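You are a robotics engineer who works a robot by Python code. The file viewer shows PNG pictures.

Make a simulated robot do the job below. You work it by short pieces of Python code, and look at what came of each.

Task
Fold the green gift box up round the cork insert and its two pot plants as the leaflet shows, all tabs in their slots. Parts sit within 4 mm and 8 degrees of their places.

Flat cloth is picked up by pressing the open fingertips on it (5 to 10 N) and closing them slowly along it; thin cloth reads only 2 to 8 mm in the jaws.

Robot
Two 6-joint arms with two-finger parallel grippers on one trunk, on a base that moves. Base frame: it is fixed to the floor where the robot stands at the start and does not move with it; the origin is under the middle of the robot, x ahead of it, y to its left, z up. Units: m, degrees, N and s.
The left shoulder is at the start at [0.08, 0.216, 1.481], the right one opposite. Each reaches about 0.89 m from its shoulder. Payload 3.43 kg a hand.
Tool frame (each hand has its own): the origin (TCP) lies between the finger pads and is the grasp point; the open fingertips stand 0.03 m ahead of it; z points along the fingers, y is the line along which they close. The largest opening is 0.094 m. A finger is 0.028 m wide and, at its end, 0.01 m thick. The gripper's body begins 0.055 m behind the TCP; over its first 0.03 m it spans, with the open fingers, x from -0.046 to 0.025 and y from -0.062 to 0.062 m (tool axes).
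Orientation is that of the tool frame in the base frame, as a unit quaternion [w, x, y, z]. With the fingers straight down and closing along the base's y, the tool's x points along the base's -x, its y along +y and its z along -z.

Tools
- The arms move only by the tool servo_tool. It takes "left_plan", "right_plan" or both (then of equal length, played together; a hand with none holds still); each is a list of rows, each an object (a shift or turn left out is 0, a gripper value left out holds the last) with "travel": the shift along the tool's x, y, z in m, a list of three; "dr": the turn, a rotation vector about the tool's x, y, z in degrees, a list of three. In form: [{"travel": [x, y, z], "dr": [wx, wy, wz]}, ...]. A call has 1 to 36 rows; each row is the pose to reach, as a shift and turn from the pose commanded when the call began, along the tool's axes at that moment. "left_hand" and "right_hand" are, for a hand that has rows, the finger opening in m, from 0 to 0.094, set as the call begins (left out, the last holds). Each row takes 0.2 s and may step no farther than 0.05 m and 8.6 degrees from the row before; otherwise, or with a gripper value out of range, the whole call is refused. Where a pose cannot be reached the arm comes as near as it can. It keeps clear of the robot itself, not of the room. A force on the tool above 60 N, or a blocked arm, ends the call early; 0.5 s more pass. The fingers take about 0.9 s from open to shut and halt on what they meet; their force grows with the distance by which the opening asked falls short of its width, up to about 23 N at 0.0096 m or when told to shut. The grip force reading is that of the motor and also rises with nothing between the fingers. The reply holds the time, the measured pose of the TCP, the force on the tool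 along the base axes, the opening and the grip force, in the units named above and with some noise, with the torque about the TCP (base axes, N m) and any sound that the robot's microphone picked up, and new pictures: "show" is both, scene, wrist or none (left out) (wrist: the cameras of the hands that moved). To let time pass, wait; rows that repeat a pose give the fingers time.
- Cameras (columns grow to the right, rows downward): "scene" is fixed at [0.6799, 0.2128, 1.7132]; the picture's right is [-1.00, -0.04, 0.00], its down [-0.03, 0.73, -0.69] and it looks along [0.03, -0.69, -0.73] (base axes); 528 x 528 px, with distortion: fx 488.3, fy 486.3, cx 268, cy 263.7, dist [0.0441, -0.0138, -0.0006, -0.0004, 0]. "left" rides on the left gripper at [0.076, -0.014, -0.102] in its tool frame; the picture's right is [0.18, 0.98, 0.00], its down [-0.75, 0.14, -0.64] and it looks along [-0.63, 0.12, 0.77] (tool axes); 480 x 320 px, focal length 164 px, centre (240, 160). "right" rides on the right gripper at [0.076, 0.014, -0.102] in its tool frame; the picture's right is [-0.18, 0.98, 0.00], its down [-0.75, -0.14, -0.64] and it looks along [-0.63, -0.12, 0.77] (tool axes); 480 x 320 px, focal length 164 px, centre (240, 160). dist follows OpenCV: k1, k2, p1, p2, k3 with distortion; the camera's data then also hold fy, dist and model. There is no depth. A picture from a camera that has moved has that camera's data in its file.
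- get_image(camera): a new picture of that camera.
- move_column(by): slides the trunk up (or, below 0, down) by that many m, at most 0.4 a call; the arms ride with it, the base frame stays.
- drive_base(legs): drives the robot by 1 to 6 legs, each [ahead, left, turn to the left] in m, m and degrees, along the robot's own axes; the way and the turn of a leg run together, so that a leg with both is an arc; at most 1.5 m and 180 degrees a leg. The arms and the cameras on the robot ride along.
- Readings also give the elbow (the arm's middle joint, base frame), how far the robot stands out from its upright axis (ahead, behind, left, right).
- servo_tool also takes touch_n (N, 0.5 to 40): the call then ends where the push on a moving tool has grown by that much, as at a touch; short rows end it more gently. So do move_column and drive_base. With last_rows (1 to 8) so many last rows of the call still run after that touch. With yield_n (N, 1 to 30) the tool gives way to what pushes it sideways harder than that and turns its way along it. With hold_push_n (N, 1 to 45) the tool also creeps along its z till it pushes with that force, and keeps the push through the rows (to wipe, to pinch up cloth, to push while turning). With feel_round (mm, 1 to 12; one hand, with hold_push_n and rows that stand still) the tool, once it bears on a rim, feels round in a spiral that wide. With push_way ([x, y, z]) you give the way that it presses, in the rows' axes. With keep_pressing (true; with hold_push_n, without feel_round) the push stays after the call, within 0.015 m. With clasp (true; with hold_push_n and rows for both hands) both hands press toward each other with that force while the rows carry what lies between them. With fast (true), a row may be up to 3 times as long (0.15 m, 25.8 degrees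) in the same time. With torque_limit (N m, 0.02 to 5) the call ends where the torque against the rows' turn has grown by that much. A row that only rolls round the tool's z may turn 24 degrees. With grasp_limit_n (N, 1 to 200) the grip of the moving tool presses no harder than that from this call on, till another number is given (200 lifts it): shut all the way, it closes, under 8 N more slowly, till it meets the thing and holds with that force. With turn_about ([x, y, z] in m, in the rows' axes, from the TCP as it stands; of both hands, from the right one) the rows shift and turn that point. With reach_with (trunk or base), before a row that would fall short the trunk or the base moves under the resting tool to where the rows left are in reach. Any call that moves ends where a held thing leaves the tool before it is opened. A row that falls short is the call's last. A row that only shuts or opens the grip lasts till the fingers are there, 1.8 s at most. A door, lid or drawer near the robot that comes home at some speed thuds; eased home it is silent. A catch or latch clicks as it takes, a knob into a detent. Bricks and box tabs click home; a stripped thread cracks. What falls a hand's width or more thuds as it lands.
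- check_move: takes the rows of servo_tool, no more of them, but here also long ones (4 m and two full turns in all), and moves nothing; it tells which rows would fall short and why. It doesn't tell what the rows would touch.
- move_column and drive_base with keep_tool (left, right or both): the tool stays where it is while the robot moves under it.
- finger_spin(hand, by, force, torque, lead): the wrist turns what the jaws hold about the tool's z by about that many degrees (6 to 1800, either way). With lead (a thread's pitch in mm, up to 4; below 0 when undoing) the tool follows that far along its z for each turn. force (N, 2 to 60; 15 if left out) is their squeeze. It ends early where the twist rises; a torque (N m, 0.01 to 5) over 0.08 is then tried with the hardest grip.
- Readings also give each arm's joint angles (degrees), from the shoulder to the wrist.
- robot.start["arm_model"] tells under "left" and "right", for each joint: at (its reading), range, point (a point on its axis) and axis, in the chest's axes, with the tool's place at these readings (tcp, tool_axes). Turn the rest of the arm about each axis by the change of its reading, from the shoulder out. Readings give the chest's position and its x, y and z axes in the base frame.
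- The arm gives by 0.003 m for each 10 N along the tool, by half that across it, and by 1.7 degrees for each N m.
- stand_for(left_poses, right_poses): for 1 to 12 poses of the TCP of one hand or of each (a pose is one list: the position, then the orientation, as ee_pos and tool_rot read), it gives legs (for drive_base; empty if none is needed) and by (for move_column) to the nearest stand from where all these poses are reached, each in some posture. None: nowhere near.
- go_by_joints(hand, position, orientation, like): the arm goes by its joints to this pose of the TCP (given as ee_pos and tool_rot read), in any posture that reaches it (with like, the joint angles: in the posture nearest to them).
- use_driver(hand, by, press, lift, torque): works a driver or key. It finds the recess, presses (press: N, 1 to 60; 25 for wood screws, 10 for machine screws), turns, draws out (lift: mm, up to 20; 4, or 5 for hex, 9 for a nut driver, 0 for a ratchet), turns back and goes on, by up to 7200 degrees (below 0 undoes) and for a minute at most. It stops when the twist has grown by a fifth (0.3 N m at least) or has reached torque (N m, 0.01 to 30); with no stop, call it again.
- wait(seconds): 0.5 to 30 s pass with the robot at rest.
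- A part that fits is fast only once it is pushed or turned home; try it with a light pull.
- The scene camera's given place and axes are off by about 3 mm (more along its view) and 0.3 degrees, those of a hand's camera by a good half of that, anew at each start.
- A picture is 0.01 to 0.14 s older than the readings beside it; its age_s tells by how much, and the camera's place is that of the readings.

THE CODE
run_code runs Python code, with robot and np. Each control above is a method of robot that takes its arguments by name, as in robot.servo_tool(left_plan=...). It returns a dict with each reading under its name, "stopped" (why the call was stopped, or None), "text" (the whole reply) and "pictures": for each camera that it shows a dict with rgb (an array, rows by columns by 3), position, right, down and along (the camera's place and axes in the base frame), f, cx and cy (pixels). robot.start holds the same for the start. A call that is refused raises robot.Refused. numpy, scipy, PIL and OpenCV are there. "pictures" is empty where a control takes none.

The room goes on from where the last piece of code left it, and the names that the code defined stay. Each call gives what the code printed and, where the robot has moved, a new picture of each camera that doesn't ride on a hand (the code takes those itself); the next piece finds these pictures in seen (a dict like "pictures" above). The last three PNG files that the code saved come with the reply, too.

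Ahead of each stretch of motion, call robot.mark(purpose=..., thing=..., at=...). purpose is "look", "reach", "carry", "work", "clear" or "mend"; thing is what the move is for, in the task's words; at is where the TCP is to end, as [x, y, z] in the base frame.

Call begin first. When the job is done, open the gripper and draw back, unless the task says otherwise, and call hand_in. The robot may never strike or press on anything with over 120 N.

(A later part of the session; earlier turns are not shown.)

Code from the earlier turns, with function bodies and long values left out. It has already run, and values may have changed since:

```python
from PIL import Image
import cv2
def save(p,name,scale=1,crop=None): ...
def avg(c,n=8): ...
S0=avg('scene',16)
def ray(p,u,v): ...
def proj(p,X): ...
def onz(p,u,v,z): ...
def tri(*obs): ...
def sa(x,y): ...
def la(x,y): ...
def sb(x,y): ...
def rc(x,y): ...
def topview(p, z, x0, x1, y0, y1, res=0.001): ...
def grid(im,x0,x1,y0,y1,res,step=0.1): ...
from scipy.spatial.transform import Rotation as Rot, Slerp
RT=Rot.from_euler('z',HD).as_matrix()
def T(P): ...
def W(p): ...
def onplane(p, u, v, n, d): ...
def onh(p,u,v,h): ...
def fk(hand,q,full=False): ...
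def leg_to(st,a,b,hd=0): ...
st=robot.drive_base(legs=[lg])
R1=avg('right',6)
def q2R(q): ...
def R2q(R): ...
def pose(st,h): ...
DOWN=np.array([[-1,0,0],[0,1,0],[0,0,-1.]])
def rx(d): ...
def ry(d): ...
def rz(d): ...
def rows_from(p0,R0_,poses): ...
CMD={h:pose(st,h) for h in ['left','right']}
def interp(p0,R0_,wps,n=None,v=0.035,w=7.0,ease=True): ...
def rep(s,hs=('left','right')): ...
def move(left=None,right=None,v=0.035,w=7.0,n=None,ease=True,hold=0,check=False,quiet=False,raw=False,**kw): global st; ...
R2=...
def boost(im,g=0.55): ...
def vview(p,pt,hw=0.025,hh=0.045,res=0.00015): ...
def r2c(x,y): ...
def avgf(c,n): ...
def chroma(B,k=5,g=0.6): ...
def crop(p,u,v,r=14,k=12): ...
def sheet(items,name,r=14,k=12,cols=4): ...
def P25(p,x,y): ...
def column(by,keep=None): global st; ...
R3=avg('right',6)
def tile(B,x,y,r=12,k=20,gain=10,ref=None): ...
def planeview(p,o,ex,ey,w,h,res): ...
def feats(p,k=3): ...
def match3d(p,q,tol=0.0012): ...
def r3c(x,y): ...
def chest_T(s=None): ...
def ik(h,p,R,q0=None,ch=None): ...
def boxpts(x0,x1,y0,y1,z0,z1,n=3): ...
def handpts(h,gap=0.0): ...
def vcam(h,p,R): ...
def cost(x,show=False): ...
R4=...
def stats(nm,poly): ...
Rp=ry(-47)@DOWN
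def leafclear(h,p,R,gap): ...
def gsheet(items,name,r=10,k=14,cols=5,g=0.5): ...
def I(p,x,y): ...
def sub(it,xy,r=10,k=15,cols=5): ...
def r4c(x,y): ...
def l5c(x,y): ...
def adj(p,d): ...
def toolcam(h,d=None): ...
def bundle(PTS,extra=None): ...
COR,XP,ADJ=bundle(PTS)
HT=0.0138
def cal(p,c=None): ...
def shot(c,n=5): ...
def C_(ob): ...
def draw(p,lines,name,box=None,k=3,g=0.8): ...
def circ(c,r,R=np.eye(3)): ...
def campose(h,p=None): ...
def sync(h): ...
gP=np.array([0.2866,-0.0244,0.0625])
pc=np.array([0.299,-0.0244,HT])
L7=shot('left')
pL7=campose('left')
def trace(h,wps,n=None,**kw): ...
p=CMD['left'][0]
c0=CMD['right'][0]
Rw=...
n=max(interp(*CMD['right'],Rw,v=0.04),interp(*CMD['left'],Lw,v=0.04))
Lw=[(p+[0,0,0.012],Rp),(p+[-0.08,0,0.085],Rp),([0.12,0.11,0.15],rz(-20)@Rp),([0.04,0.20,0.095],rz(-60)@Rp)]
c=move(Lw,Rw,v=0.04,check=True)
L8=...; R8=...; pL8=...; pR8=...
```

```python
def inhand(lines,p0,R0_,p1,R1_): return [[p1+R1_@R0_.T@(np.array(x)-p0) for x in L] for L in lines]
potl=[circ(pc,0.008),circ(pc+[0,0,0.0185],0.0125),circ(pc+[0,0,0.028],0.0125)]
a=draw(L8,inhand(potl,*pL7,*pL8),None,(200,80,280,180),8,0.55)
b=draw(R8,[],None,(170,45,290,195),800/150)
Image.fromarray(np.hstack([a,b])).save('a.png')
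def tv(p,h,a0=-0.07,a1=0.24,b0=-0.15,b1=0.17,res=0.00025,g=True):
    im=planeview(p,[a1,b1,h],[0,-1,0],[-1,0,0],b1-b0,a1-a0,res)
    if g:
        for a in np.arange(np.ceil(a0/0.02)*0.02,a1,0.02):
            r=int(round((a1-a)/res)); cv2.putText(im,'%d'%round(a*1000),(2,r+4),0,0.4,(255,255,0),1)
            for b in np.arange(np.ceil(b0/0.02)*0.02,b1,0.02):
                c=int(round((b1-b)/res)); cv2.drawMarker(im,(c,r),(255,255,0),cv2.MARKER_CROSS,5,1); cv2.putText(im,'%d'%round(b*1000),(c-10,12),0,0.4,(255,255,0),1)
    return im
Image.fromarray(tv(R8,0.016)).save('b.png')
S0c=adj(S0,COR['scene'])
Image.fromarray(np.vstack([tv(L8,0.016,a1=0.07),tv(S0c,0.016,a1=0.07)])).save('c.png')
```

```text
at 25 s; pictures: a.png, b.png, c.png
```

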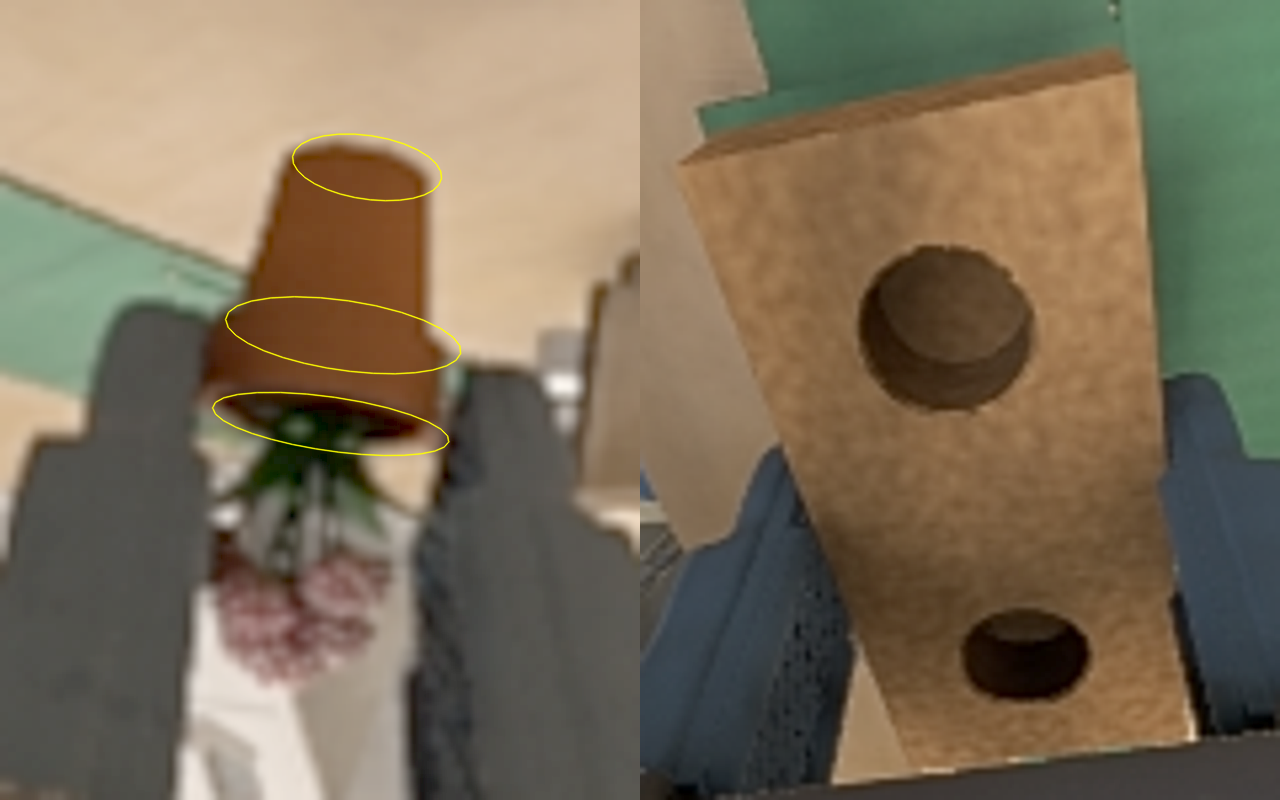

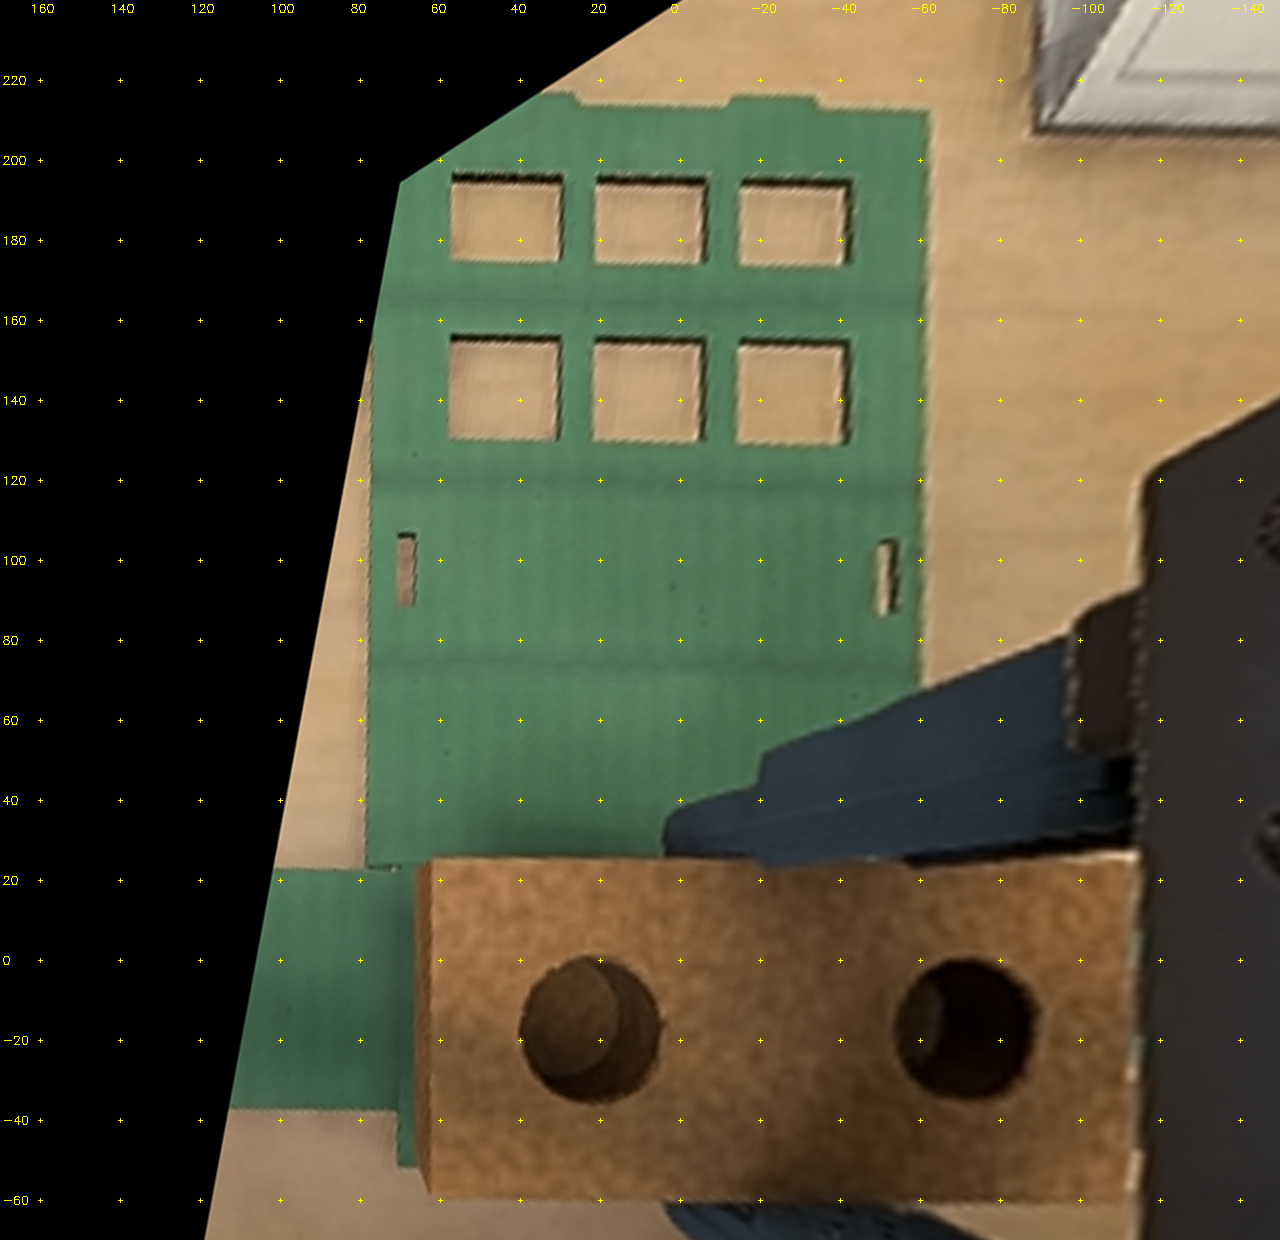

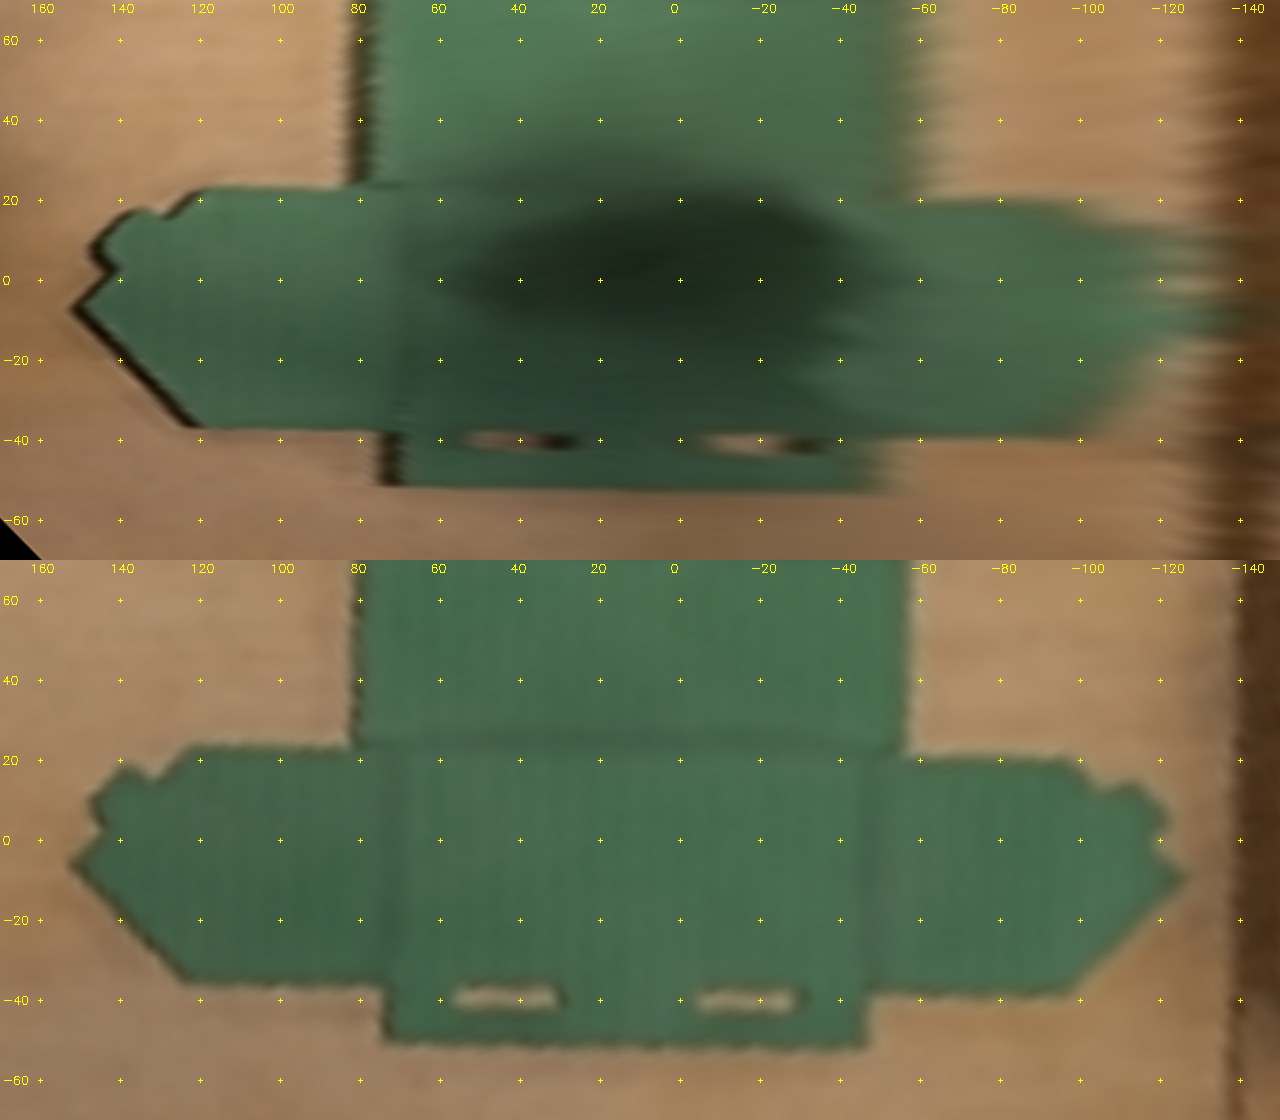

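```python
def intool(h,u,v,n,d):
    o,r=ray(toolcam(h),u,v); n=np.array(n,float); return o+r*(d-o@n)/(r@n)
def r5(x,y): return (170+x/7-.5,40+y/7-.5)
for z in (0.0105,0.0115,0.0125):
    k=[intool('right',*r5(*xy),[0,0,1],z) for xy in [(42,254),(652,126),(403,468),(506,894),(369,1049),(727,1004)]]
    print(z,np.array(k)[:,:2].ravel(),np.linalg.norm(k[0]-k[1]),np.linalg.norm(k[2]-k[3]))
print(np.linalg.norm(intool('right',*r5(288,468),[0,0,1],0.0115)-intool('right',*r5(518,462),[0,0,1],0.0115)))
print(pR8[0],CMD['right'][0],np.degrees(Rot.from_matrix(CMD['right'][1].T@pR8[1]).as_rotvec()))
print(pL8[0],CMD['left'][0],np.degrees(Rot.from_matrix(CMD['left'][1].T@pL8[1]).as_rotvec()))
draw(L8,[],'a.png',(95,45,215,160),10,0.7);
```

```text
0.0105 [ 0.0603 -0.0271  0.0602  0.0273  0.0354  0.0001 -0.0234  0.0002 -0.0507
 -0.0256 -0.0504  0.0278] 0.05441258450502855 0.05881300759038499
0.0115 [ 0.0602 -0.0275  0.0601  0.0274  0.0351 -0.0001 -0.0243  0.     -0.0518
 -0.0259 -0.0516  0.0279] 0.05489754136634588 0.0593371836027012
0.0125 [ 0.06   -0.0279  0.0599  0.0275  0.0347 -0.0002 -0.0252 -0.0001 -0.053
 -0.0263 -0.0527  0.028 ] 0.05538249822766322 0.059861359615017457
0.023235159270129105
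[-0.0074  0.0128  0.0913] [-0.008  0.011  0.095] [ 0.0066 -0.3061  0.0707]
[0.0386 0.2031 0.0939] [0.04  0.2   0.095] [-0.1664  0.1547 -0.2441]
at 25 s; pictures: a.png
```

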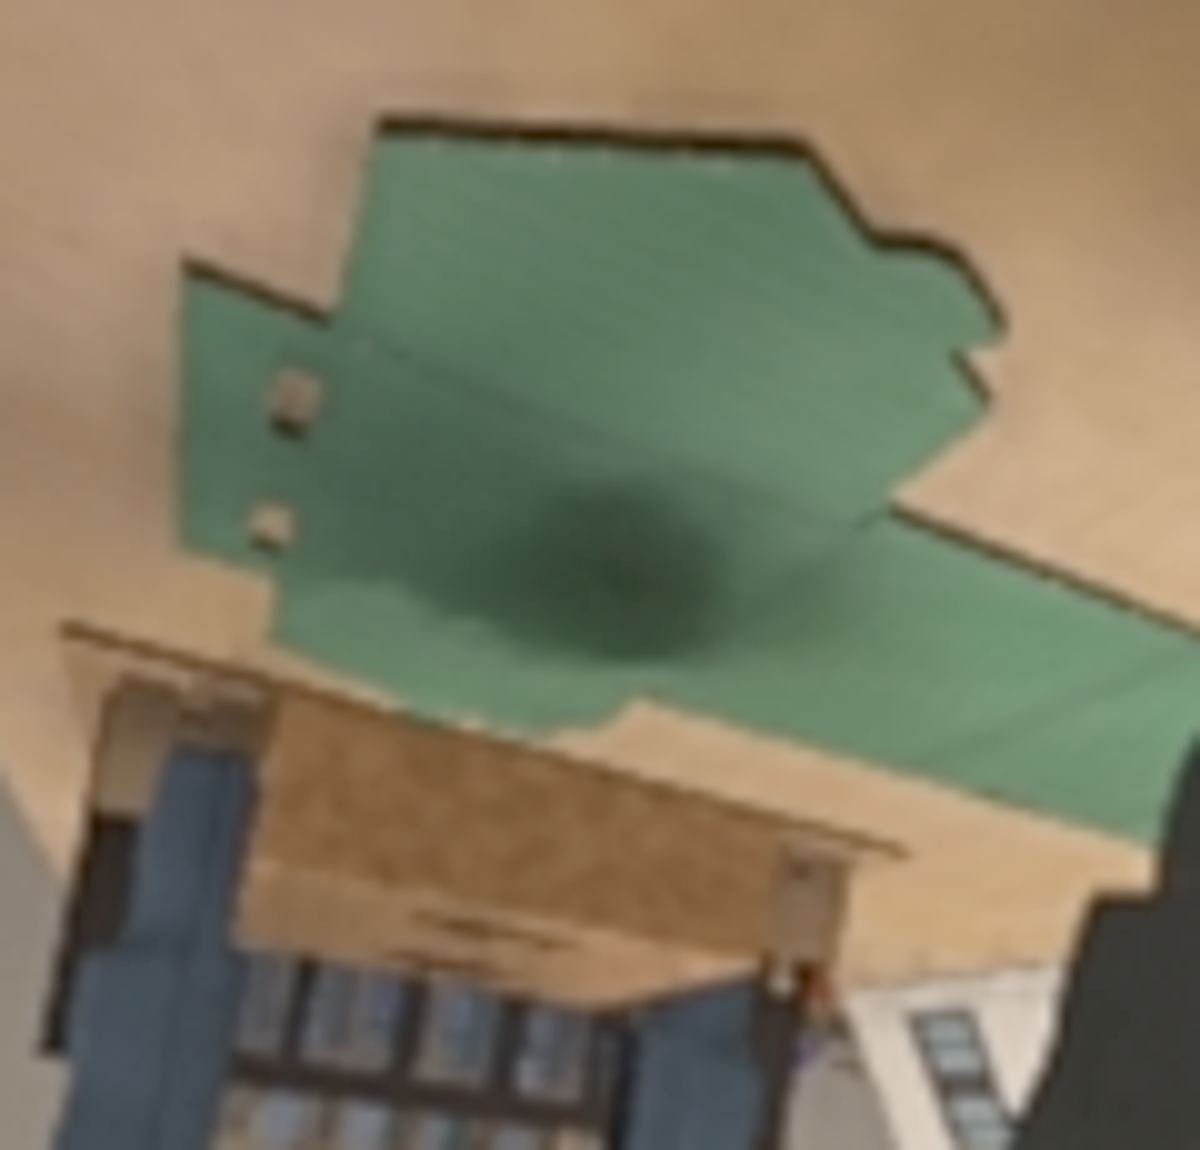

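```python
Rk=rz(-90.6)@DOWN; tK=np.array([-0.008,0.0049,0.048])
CMD['right']=(CMD['right'][0]+[0.0005,0.001,-0.0025],CMD['right'][1])
robot.mark(purpose='carry',thing='cork insert',at=W(tK).tolist())
move(right=[(tK+[0,0,0.006],Rk)],v=0.018)
p,R=campose('right'); err=p-CMD['right'][0]; er=Rot.from_matrix(R@Rk.T).as_rotvec(); print(err*1000,np.degrees(er))
R9=shot('right'); L9=shot('left')
Image.fromarray(np.vstack([tv(R9,0.016,a1=0.07),tv(L9,0.016,a1=0.07)])).save('c.png'); save(R9,'r.png',2.5)
```

```text
right p [-0.0074  0.0052  0.0529] err [ 0.6281  0.3398 -1.1   ] rot err 0.5 F [-0.2 -0.5  0.3] gap 0.055 grip 11.5 q [-42.7, 6.7, 0.0, 91.3, -0.2, -98.3, 133.6]
t 25.6 stopped None chest [-0.3794 -0.0485  0.6054] {"right joints allow a turn about the tool's z of": [30.0, -300.0]}
[ 0.6076  0.5924 -0.2977] [-0.289  0.071 -0.068]
at 26 s; pictures: scene, c.png, r.png
```

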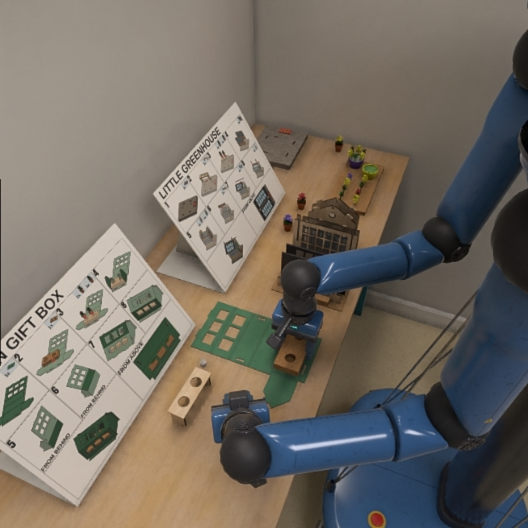

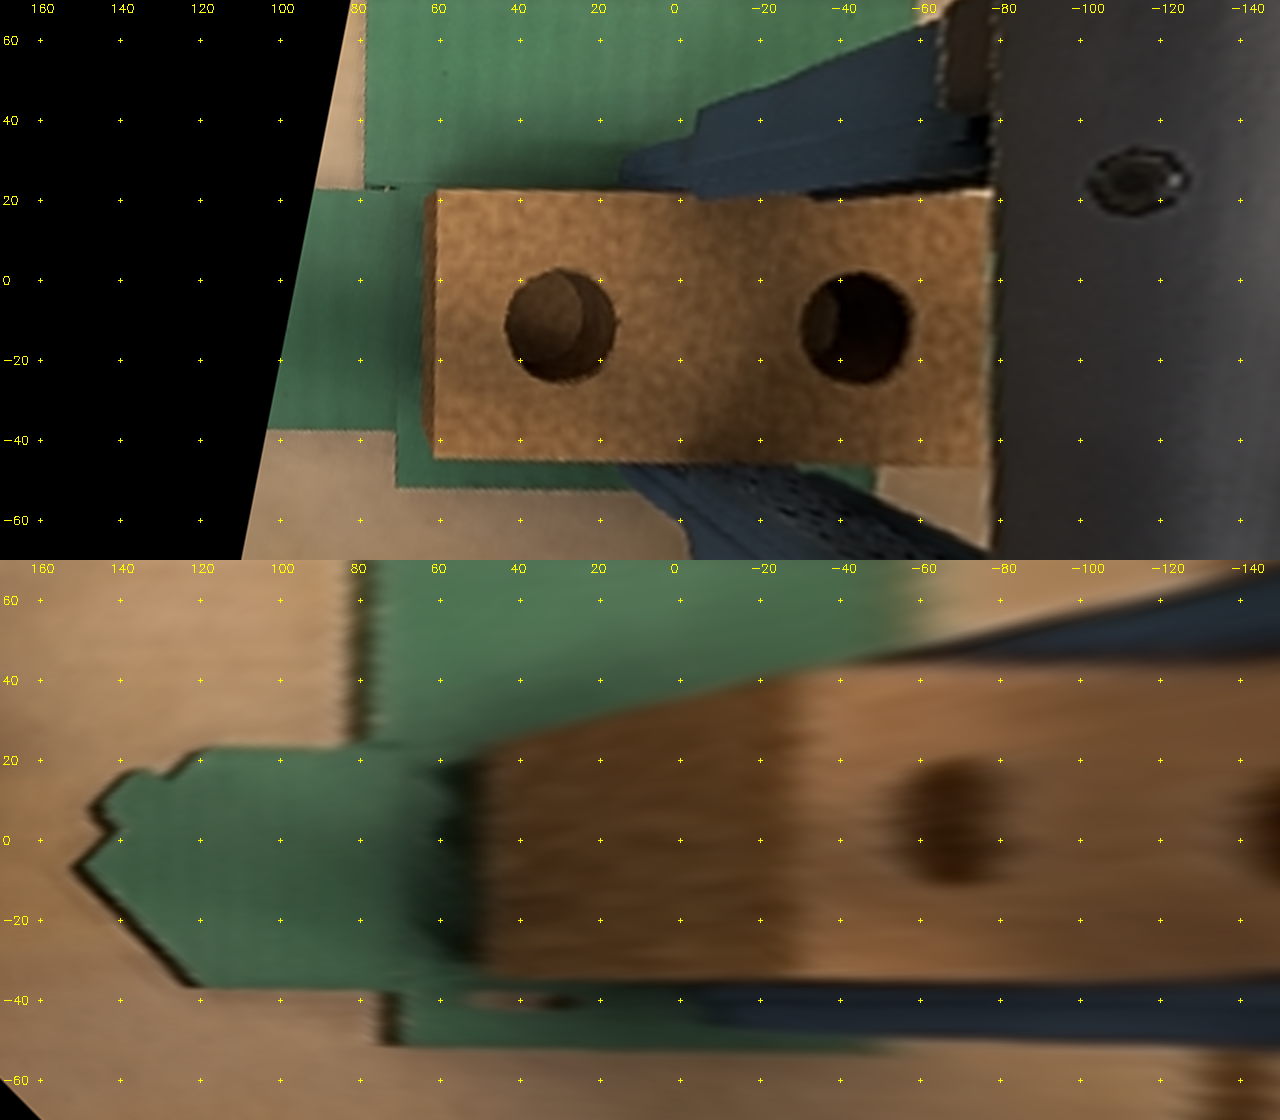

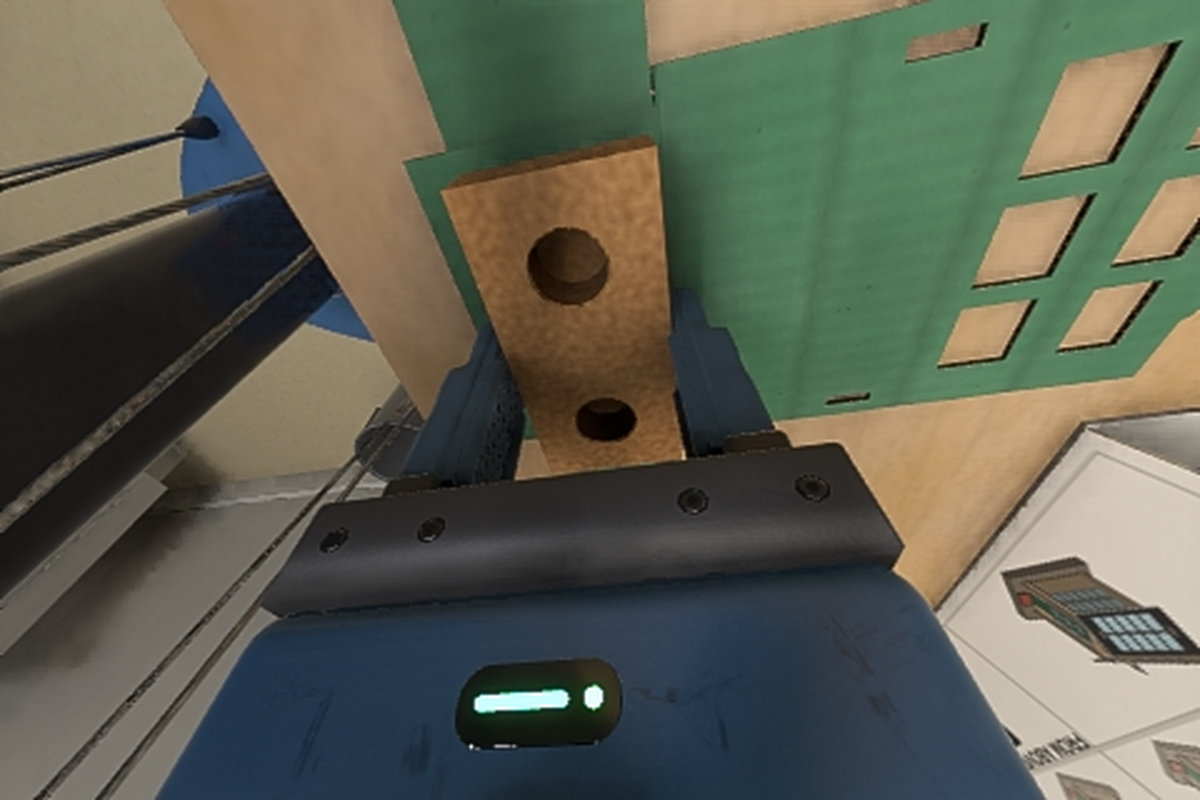

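```python
tK2=tK+[-0.0005,0,0]
move(right=[(tK2+[0,0,0.002],Rk),(tK2+[0,0,-0.004],Rk)],n=7,ease=False,touch_n=4)
print(st['text'][:300]); print(campose('right')[0])
L10=shot('left'); draw(L10,[],'a.png',(95,45,215,160),10,0.7);
```

```text
right p [-0.0084  0.0065  0.0487] err [0.0618 1.5534 4.7   ] rot err 0.2 F [-0.6 -0.4  1.3] gap 0.055 grip 10.9 q [-42.7, 6.4, 0.0, 90.7, -0.1, -97.2, 133.6]
t 27.3 stopped stopped in row 6 (right hand): the force on the tool changed by as much as was asked; the commanded pose now lies on the row's line, as far along as the tool got chest [-0.3796 -0.0486  0.6054] {"right joints allow a turn about the tool's z of": [30.0, -300.0], 'stopped in row 6 (right hand)': "the force on the tool changed by as much as was asked; the commanded pose now lies on the row's line, as far along as the tool got"}
time: 27.3
left_ee_pos: [0.7442, -0.2123, 0.8779]
left_tool_rot: [0.306, 0.585, 0.707, -0.254]
left_contact_force: [0.0, -0.8, 0.5]
left_ft_torque: [0.01, 0.03, 0.0]
left_finger_gap: 0.0264
left_grasp_force: 10.6
left_joint angles: [31.5, -7.1, 0.0, 102.1, 47.0, -94.6, -87.2]
left_elbow: [0.406, -0.
[-0.0084  0.0052  0.0493]
at 27 s; pictures: scene, a.png
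```

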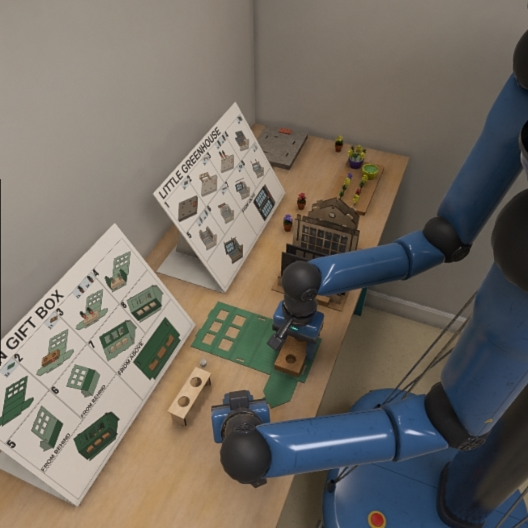

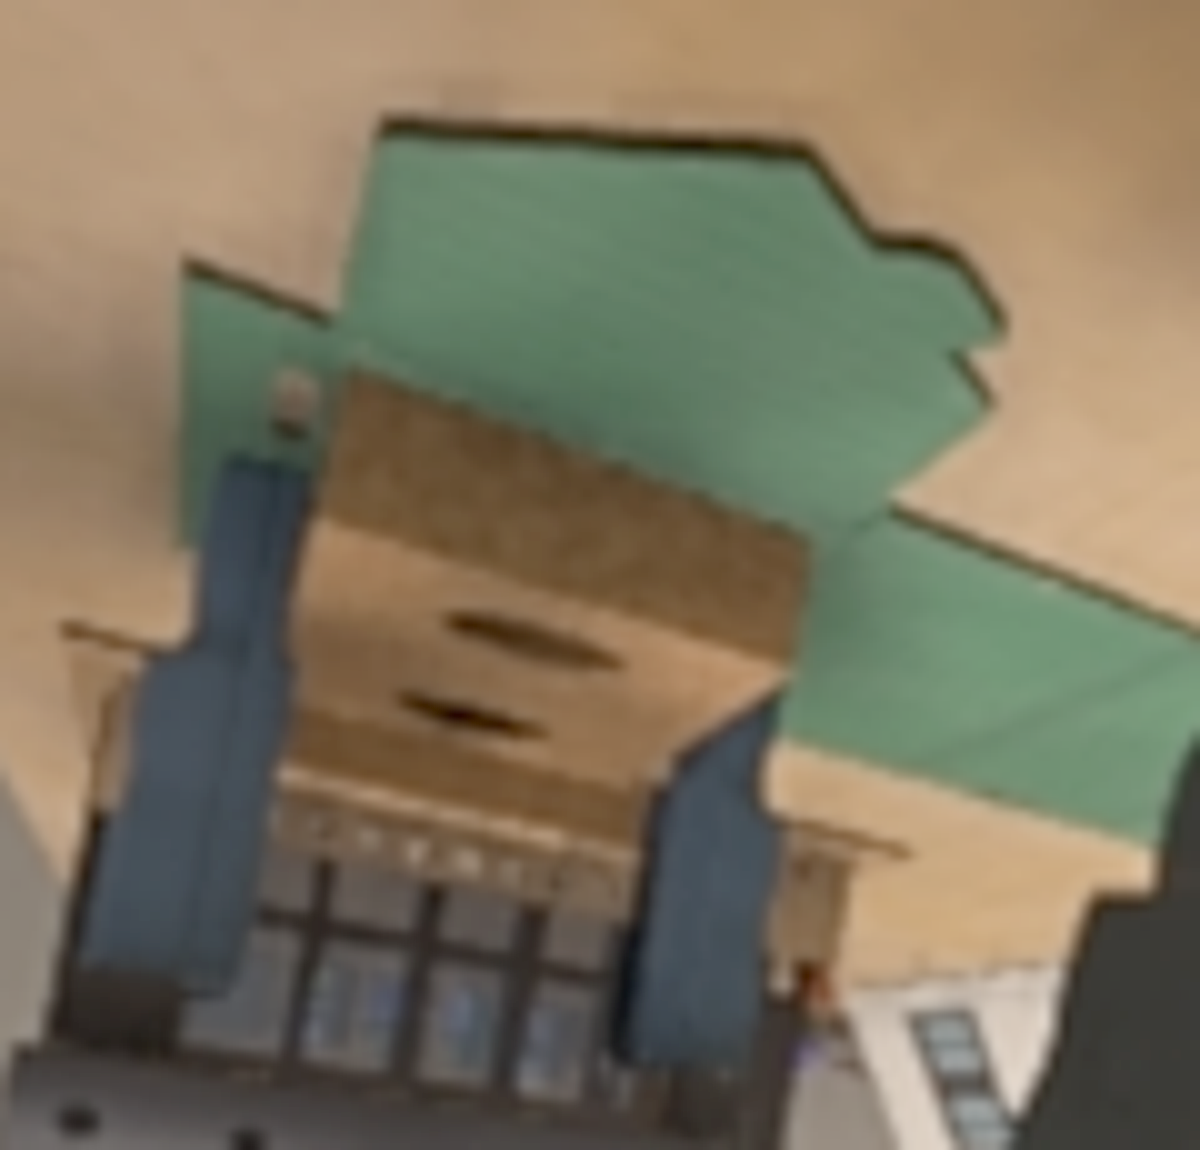

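```python
CMD['right']=(np.array([tK2[0],tK2[1],0.049]),Rk)
def move(left=None,right=None,v=0.035,w=7.0,n=None,ease=True,hold=0,check=False,quiet=False,raw=False,**kw):
    global st
    wp={h:x for h,x in (('left',left),('right',right)) if x is not None}
    if raw: ps=wp
    else:
        if n is None: n=max(interp(*CMD[h],wp[h],None,v,w,ease) for h in wp)
        ps={h:interp(*CMD[h],wp[h],n,v,w,ease) for h in wp}
    args={h+'_plan':rows_from(*CMD[h],list(ps[h])+[ps[h][-1]]*hold) for h in wp}
    if check:
        c=robot.check_move(**args); print(n,c['text']); return 'every row is in reach' in c['text']
    st=robot.servo_tool(**args,**kw)
    for h in wp:
        if st['stopped']:
            pm,Rm=campose(h); dense=[CMD[h]]+interp(*CMD[h],list(ps[h]),600,ease=False)
            CMD[h]=min(dense,key=lambda d:np.linalg.norm(d[0]-pm)+0.05*Rot.from_matrix(d[1].T@Rm).magnitude())
        else: CMD[h]=(np.array(ps[h][-1][0],float),ps[h][-1][1])
    if not quiet: rep(st,list(wp))
    return st
def rep(s,hs=('left','right')):
    for h in hs:
        p,R=campose(h); F=s.get(h+'_mean force',s[h+'_contact_force'])
        print(h,'p',p,'err',np.round((p-CMD[h][0])*1000,1),'rot',np.round(np.degrees(Rot.from_matrix(R@CMD[h][1].T).as_rotvec()),1),'F'+('m' if h+'_mean force' in s else ''),np.round(np.array(F)@RT,1),'gap',s[h+'_finger_gap'],'grip',s[h+'_grasp_force'],'q',s[h+'_joint angles'])
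    known=set(robot.start.keys())
    print('t',s['time'],'stopped',s['stopped'],'chest',T(s['chest position']),{k:v for k,v in s.items() if k not in known and 'joints allow' not in k and 'mean force' not in k and 'stopped' not in k})
def tq(*obs):
    X,e=tri(*[C_(o) for o in obs]); return T(X),e
print('yellow bloom',tq(P25(R1,268,458),P25(R2,513,455),sb(497,145)))
print('base near',onh(*C_(P25(R2,519,410)),HT))
print('planter fl a',tq(P25(R2,352,353),P25(R3,287,478),P25(R4,213,567)))
print('planter green',tq(P25(R2,386,347),P25(R3,327,467),P25(R4,262,557)))
print('planter fl b',tq(P25(R2,420,360),P25(R1,299,413),sb(555,212)))
print('planter fl c',tq(P25(R1,254,400),sb(596,195)))
draw(cal(R2),[],'a.png',(120,110,240,200),10,0.7);
```

```text
yellow bloom (array([ 0.1178, -0.7869,  0.0573]), [0.0005, 0.0004, 0.0009])
base near [ 0.1151 -0.7783  0.0138]
planter fl a (array([ 0.0218, -0.6968,  0.0757]), [0.0001, 0.0004, 0.0003])
planter green (array([ 0.0397, -0.6889,  0.0743]), [0.0013, 0.0007, 0.0007])
planter fl b (array([ 0.0584, -0.6975,  0.0753]), [0.0026, 0.0018, 0.0018])
planter fl c (array([ 0.0409, -0.7303,  0.0724]), [0.001, 0.001])
at 27 s; pictures: a.png
```

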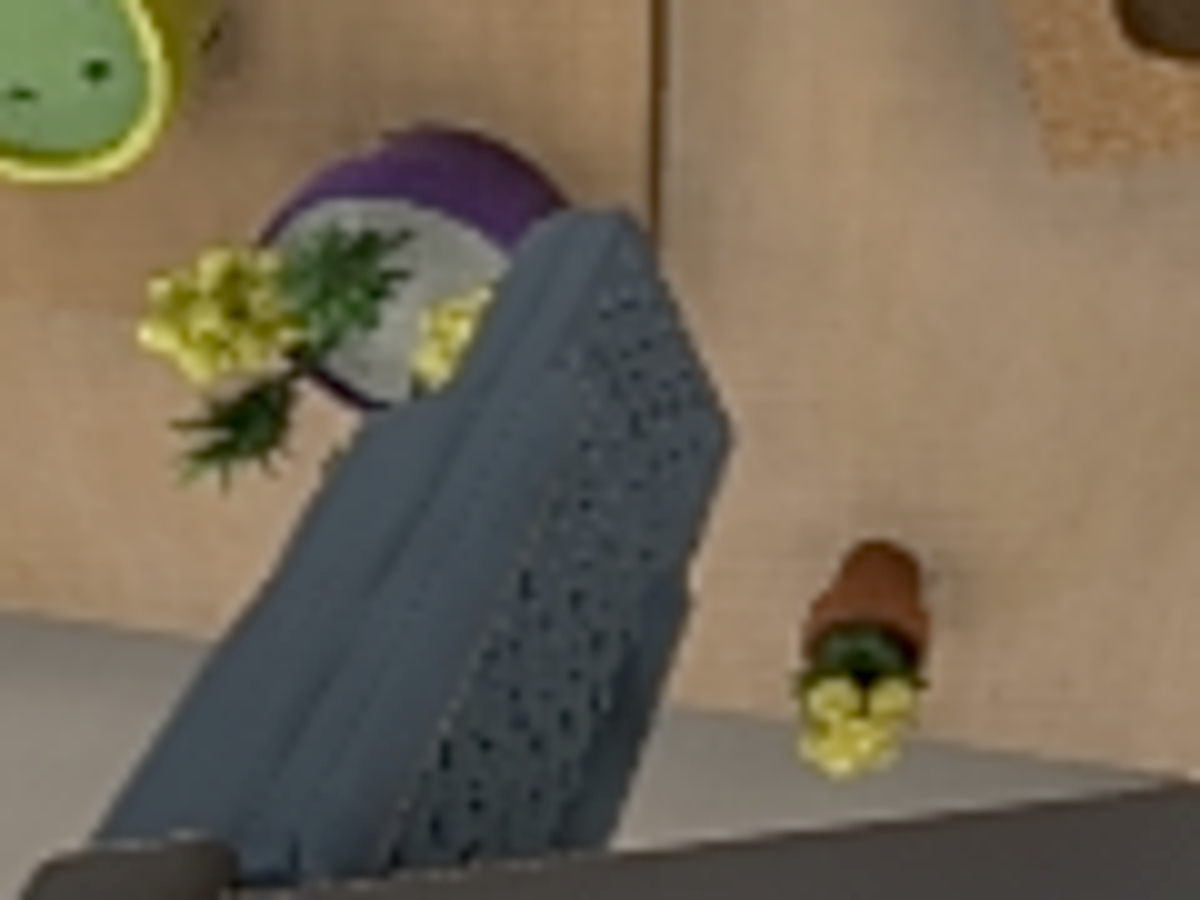

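```python
robot.mark(purpose='clear',thing='cork insert',at=W(CMD['right'][0]+[0,0,0.06]).tolist())
c0=CMD['right']
move(right=[c0,c0]+interp(*c0,[(c0[0]+[0,0,0.06],Rk)],4),raw=True,right_hand=0.068)
R11=shot('right')
Image.fromarray(np.vstack([tv(R11,0.0368,a1=0.07),tv(R11,0.0165,a1=0.07)])).save('c.png')
# pot base centre in the left tool
potL=pL7[1].T@(pc-pL7[0])+[0,-0.0009,0]; print(potL)
for yaw in (-80,-60,-40,-20,0):
    Rq=rz(yaw)@Rp; t=np.array([-0.008,0.0403,0.0185])-Rq@potL
    q,e,pts=ik('left',t,Rq); print(yaw,t,np.round(q),pts[3])
    move([(t+[0,0,0.04],Rq),(t,Rq)],check=True)
```

```text
right p [-0.0081  0.0055  0.109 ] err [ 0.4  0.6 -0. ] rot [-0.  -0.  -0.1] F [-0.6 -0.5 -0.1] gap 0.0681 grip 0.1 q [-42.8, 7.4, 0.0, 100.5, -0.1, -108.0, 133.7]
t 29.8 stopped None chest [-0.3794 -0.0485  0.6054] {}
[ 0.0278 -0.0005  0.0406]
-80 [-0.0094  0.0509  0.0666] [  7. -14.   0. 104.  47. -87. -88.] [-0.3506  0.1614  0.2449]
7 every row is in reach
-60 [-0.0129  0.0498  0.0666] [  3. -22.   0. 110.  44. -69. -73.] [-0.4032  0.1614  0.2562]
7 every row is in reach
-40 [-0.0159  0.0476  0.0666] [ -8. -29.   0. 114.  32. -48. -46.] [-0.4411  0.1869  0.2703]
7 every row is in reach
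-20 [-0.0179  0.0444  0.0666] [-27. -31.   0. 115.  -8. -38.  11.] [-0.4372  0.237   0.2753]
8 every row is in reach
0 [-0.0187  0.0408  0.0666] [-44. -27.   0. 113. -38. -55.  58.] [-0.3948  0.2588  0.2659]
11 every row is in reach
at 30 s; pictures: scene, c.png
```

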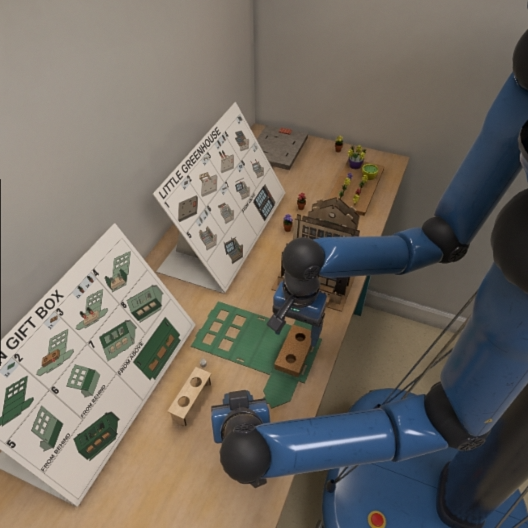

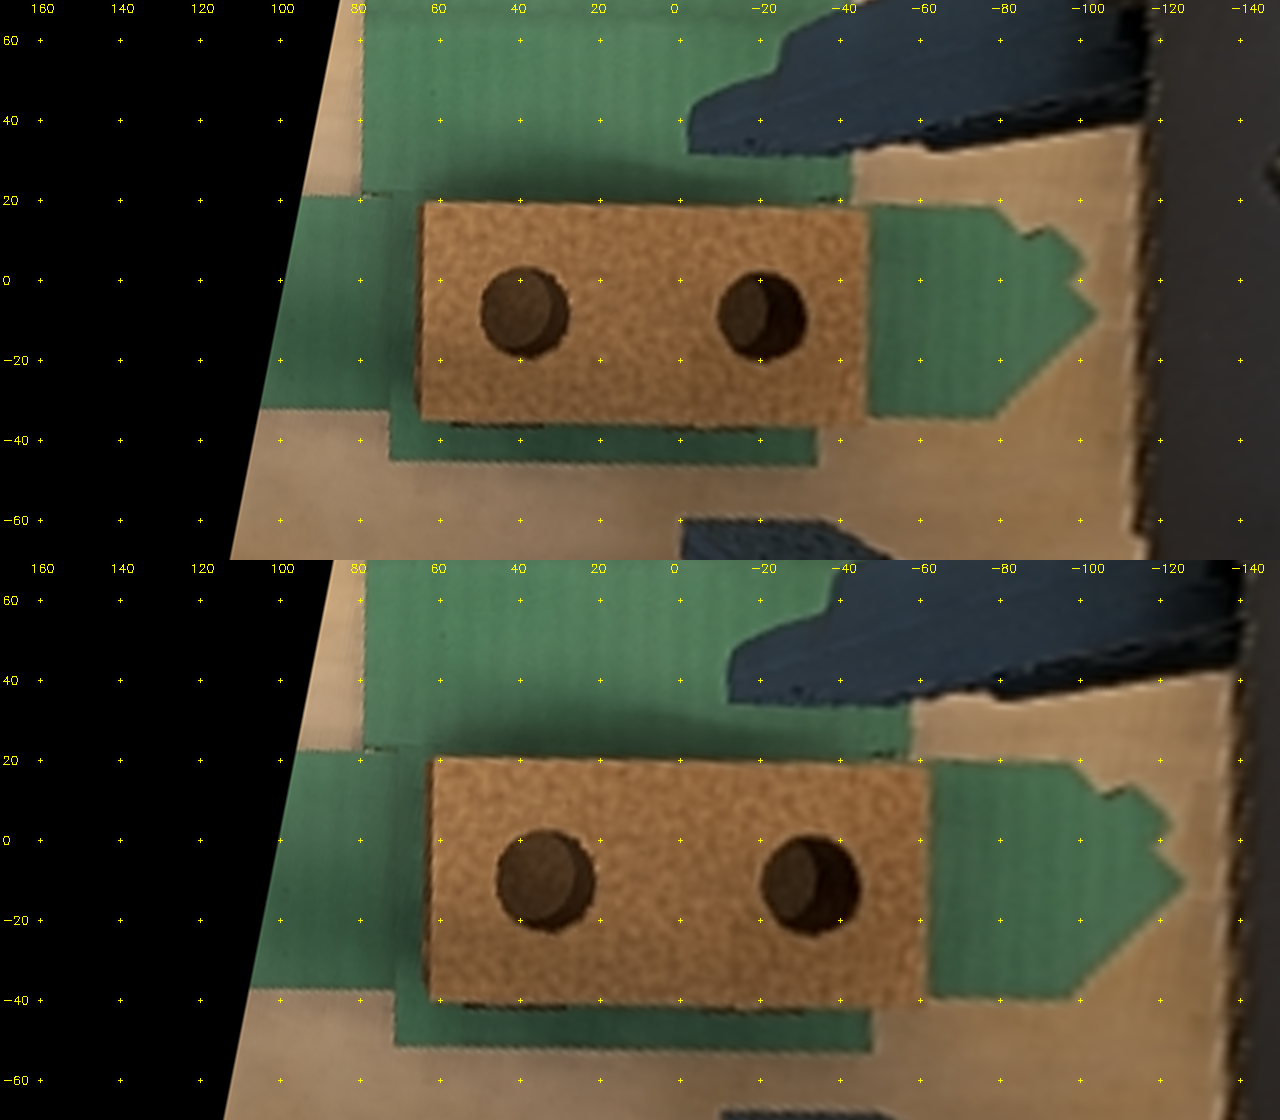

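```python
Ry=rz(-90)@ry(-30)@DOWN; yc=np.array([0.1165,-0.7865,HT])
corner=np.array([0.014,0,0.03])
gY=yc+[0,0.003,0.0185]-Ry@corner; print(gY,ik('right',gY,Ry)[:2])
preY=gY-0.065*Ry[:,2]
Rw=[([0.0,-0.02,0.15],ry(-5)@rz(-90)@DOWN),([0.04,-0.10,0.205],ry(-15)@rz(-90)@DOWN),([0.09,-0.33,0.255],ry(-25)@rz(-90)@DOWN),([0.11,-0.50,0.235],ry(-15)@rz(-90)@ry(-10)@DOWN),(gY-0.12*Ry[:,2],Ry),(preY,Ry)]
Rq=rz(-60)@Rp; hL=np.array([-0.008,0.039,0.0185]); tP=hL-Rq@potL
n=interp(*CMD['right'],Rw,v=0.042)
Rr=interp(*CMD['right'],Rw,n,v=0.042)
Ll=[CMD['left']]*4+interp(*CMD['left'],[(tP+[0,0.01,0.032],Rq),(tP+[0,0,0.024],Rq)],n-4)
if move(Ll,Rr,raw=True,check=True):
    robot.mark(purpose='carry',thing='pink pot plant',at=W(tP).tolist())
    move(Ll,Rr,raw=True,right_hand=0.042)
    L12=shot('left'); R12=shot('right'); pL12=campose('left')
    a=draw(L12,inhand(potl,*pL7,*pL12)+[circ([-0.008,0.039,0.037],0.0115),circ([-0.0088,-0.0205,0.037],0.0115)],'l.png',(140,20,340,180),6,0.6)
    draw(R12,[circ(yc,0.008),circ(yc+[0,0,0.0185],0.0125),circ(yc+[0,0,0.028],0.0125)],'r.png',(180,60,300,180),8)
```

```text
[ 0.1165 -0.7806  0.0653] (array([ 45.2094,  52.1454,   0.    ,  12.474 , -29.0458, -44.825 ,
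        61.7914]), np.float64(3.9029142114897324))
None every row is in reach
left p [-0.0136  0.0533  0.0888] err [-0.7  4.7 -1.8] rot [0.1 0.1 0.3] F [-0.5 -0.1 -0.4] gap 0.0264 grip 10.6 q [3.4, -22.6, 0.0, 113.8, 43.4, -71.9, -70.1]
right p [ 0.1133 -0.7489  0.1219] err [-3.2 -0.8  0.4] rot [-0.  -0.1  0.1] F [-0.5  0.9 -0.5] gap 0.0418 grip 0.0 q [42.9, 36.1, 0.0, 54.1, -23.0, -70.3, 51.3]
t 34.7 stopped None chest [-0.3796 -0.0484  0.6054] {}
at 35 s; pictures: scene, l.png, r.png
```

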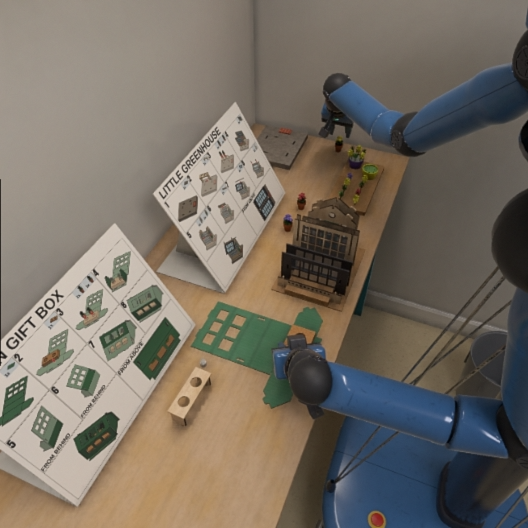

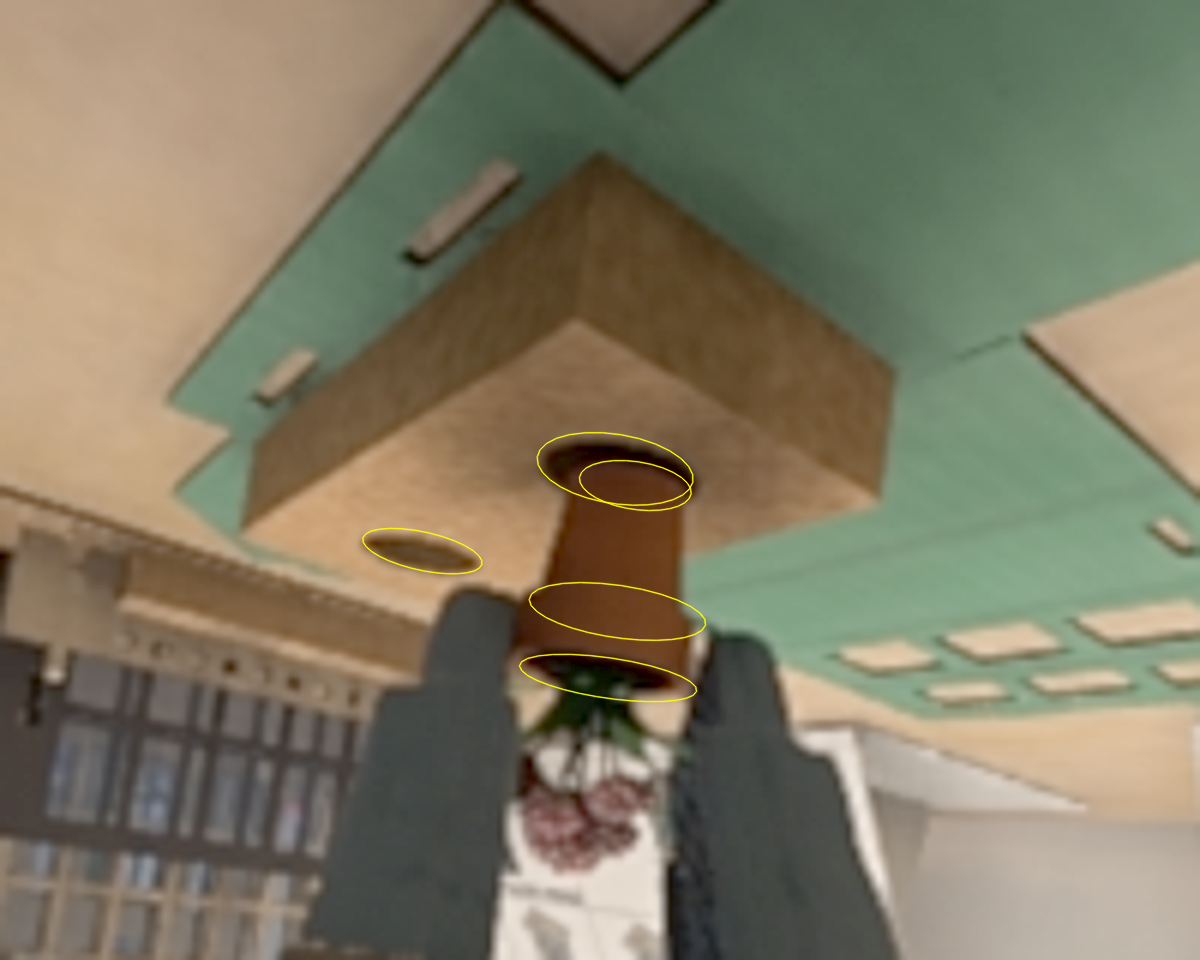

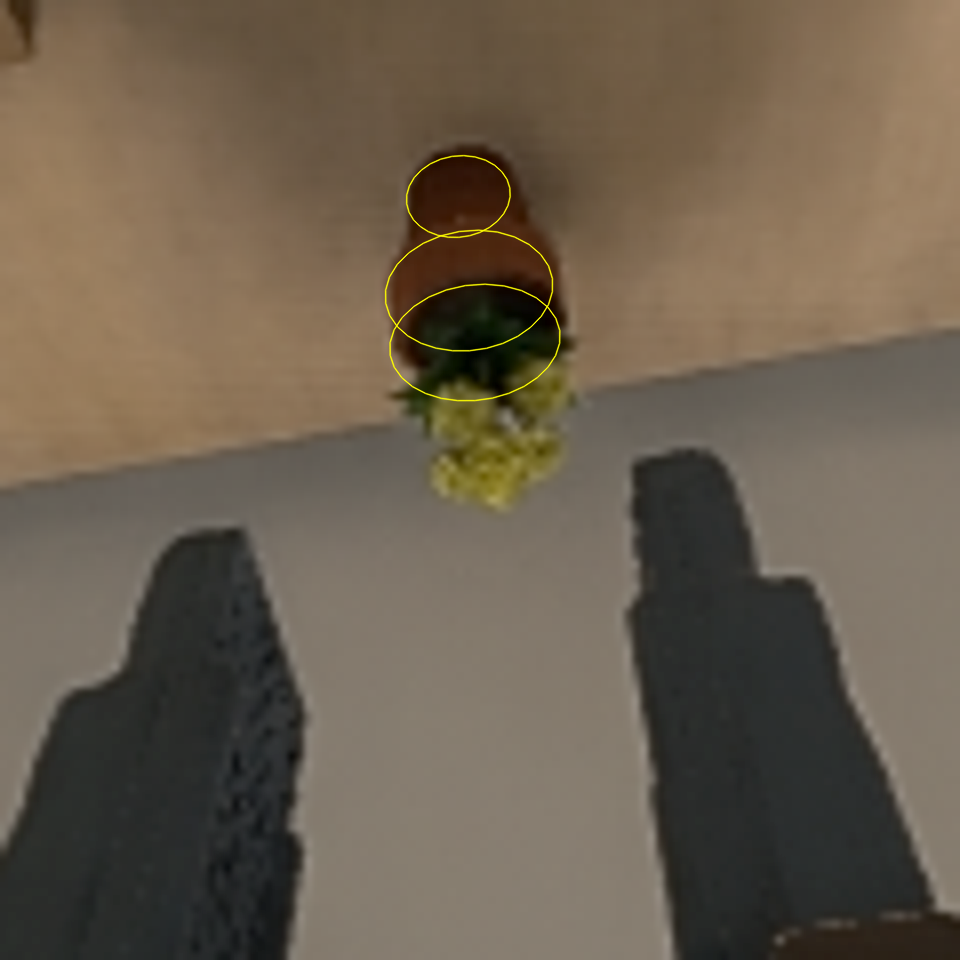

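```python
CMD['left']=(CMD['left'][0]+[-0.0007,0.0042,-0.0016],CMD['left'][1])
move([(tP+[0,0,0.019],Rq),(tP+[0,0,0.010],Rq)],n=3,ease=False)
e=campose('left')[0]-CMD['left'][0]
if np.linalg.norm(e[:2])<0.0025:
    d=np.array([-0.7*e[0],-0.7*e[1],0])
    move([(tP+d+[0,0,0.005],Rq),(tP+d+[0,0,-0.004],Rq)],n=7,ease=False,touch_n=4)
L13=shot('left'); pL13=campose('left'); print(pL13[0]+pL13[1]@potL)
draw(L13,inhand(potl,*pL7,*pL13),'l.png',(180,60,300,170),8,0.6)
Image.fromarray(np.vstack([tv(L12,0.0165,a1=0.07)])).save('c.png')
```

```text
left p [-0.0132  0.0466  0.0754] err [-0.2 -2.  -1.2] rot [0.2 0.1 0.3] F [-0.1  0.1  1.2] gap 0.0264 grip 10.9 q [2.1, -22.4, 0.0, 111.5, 43.5, -69.4, -70.6]
t 35.8 stopped None chest [-0.3794 -0.0487  0.6054] {}
left p [-0.0115  0.0468  0.0694] err [ 1.3 -3.1  0. ] rot [0.1 0.1 0.2] F [0.6 0.2 0.9] gap 0.0264 grip 10.9 q [2.2, -22.2, 0.0, 110.1, 43.9, -68.7, -71.6]
t 37.5 stopped stopped in row 6 (left hand): the force on the tool changed by as much as was asked; the commanded pose now lies on the row's line, as far along as the tool got chest [-0.3793 -0.0488  0.6054] {}
[-0.0066  0.0374  0.0213]
at 38 s; pictures: scene, l.png, c.png
```

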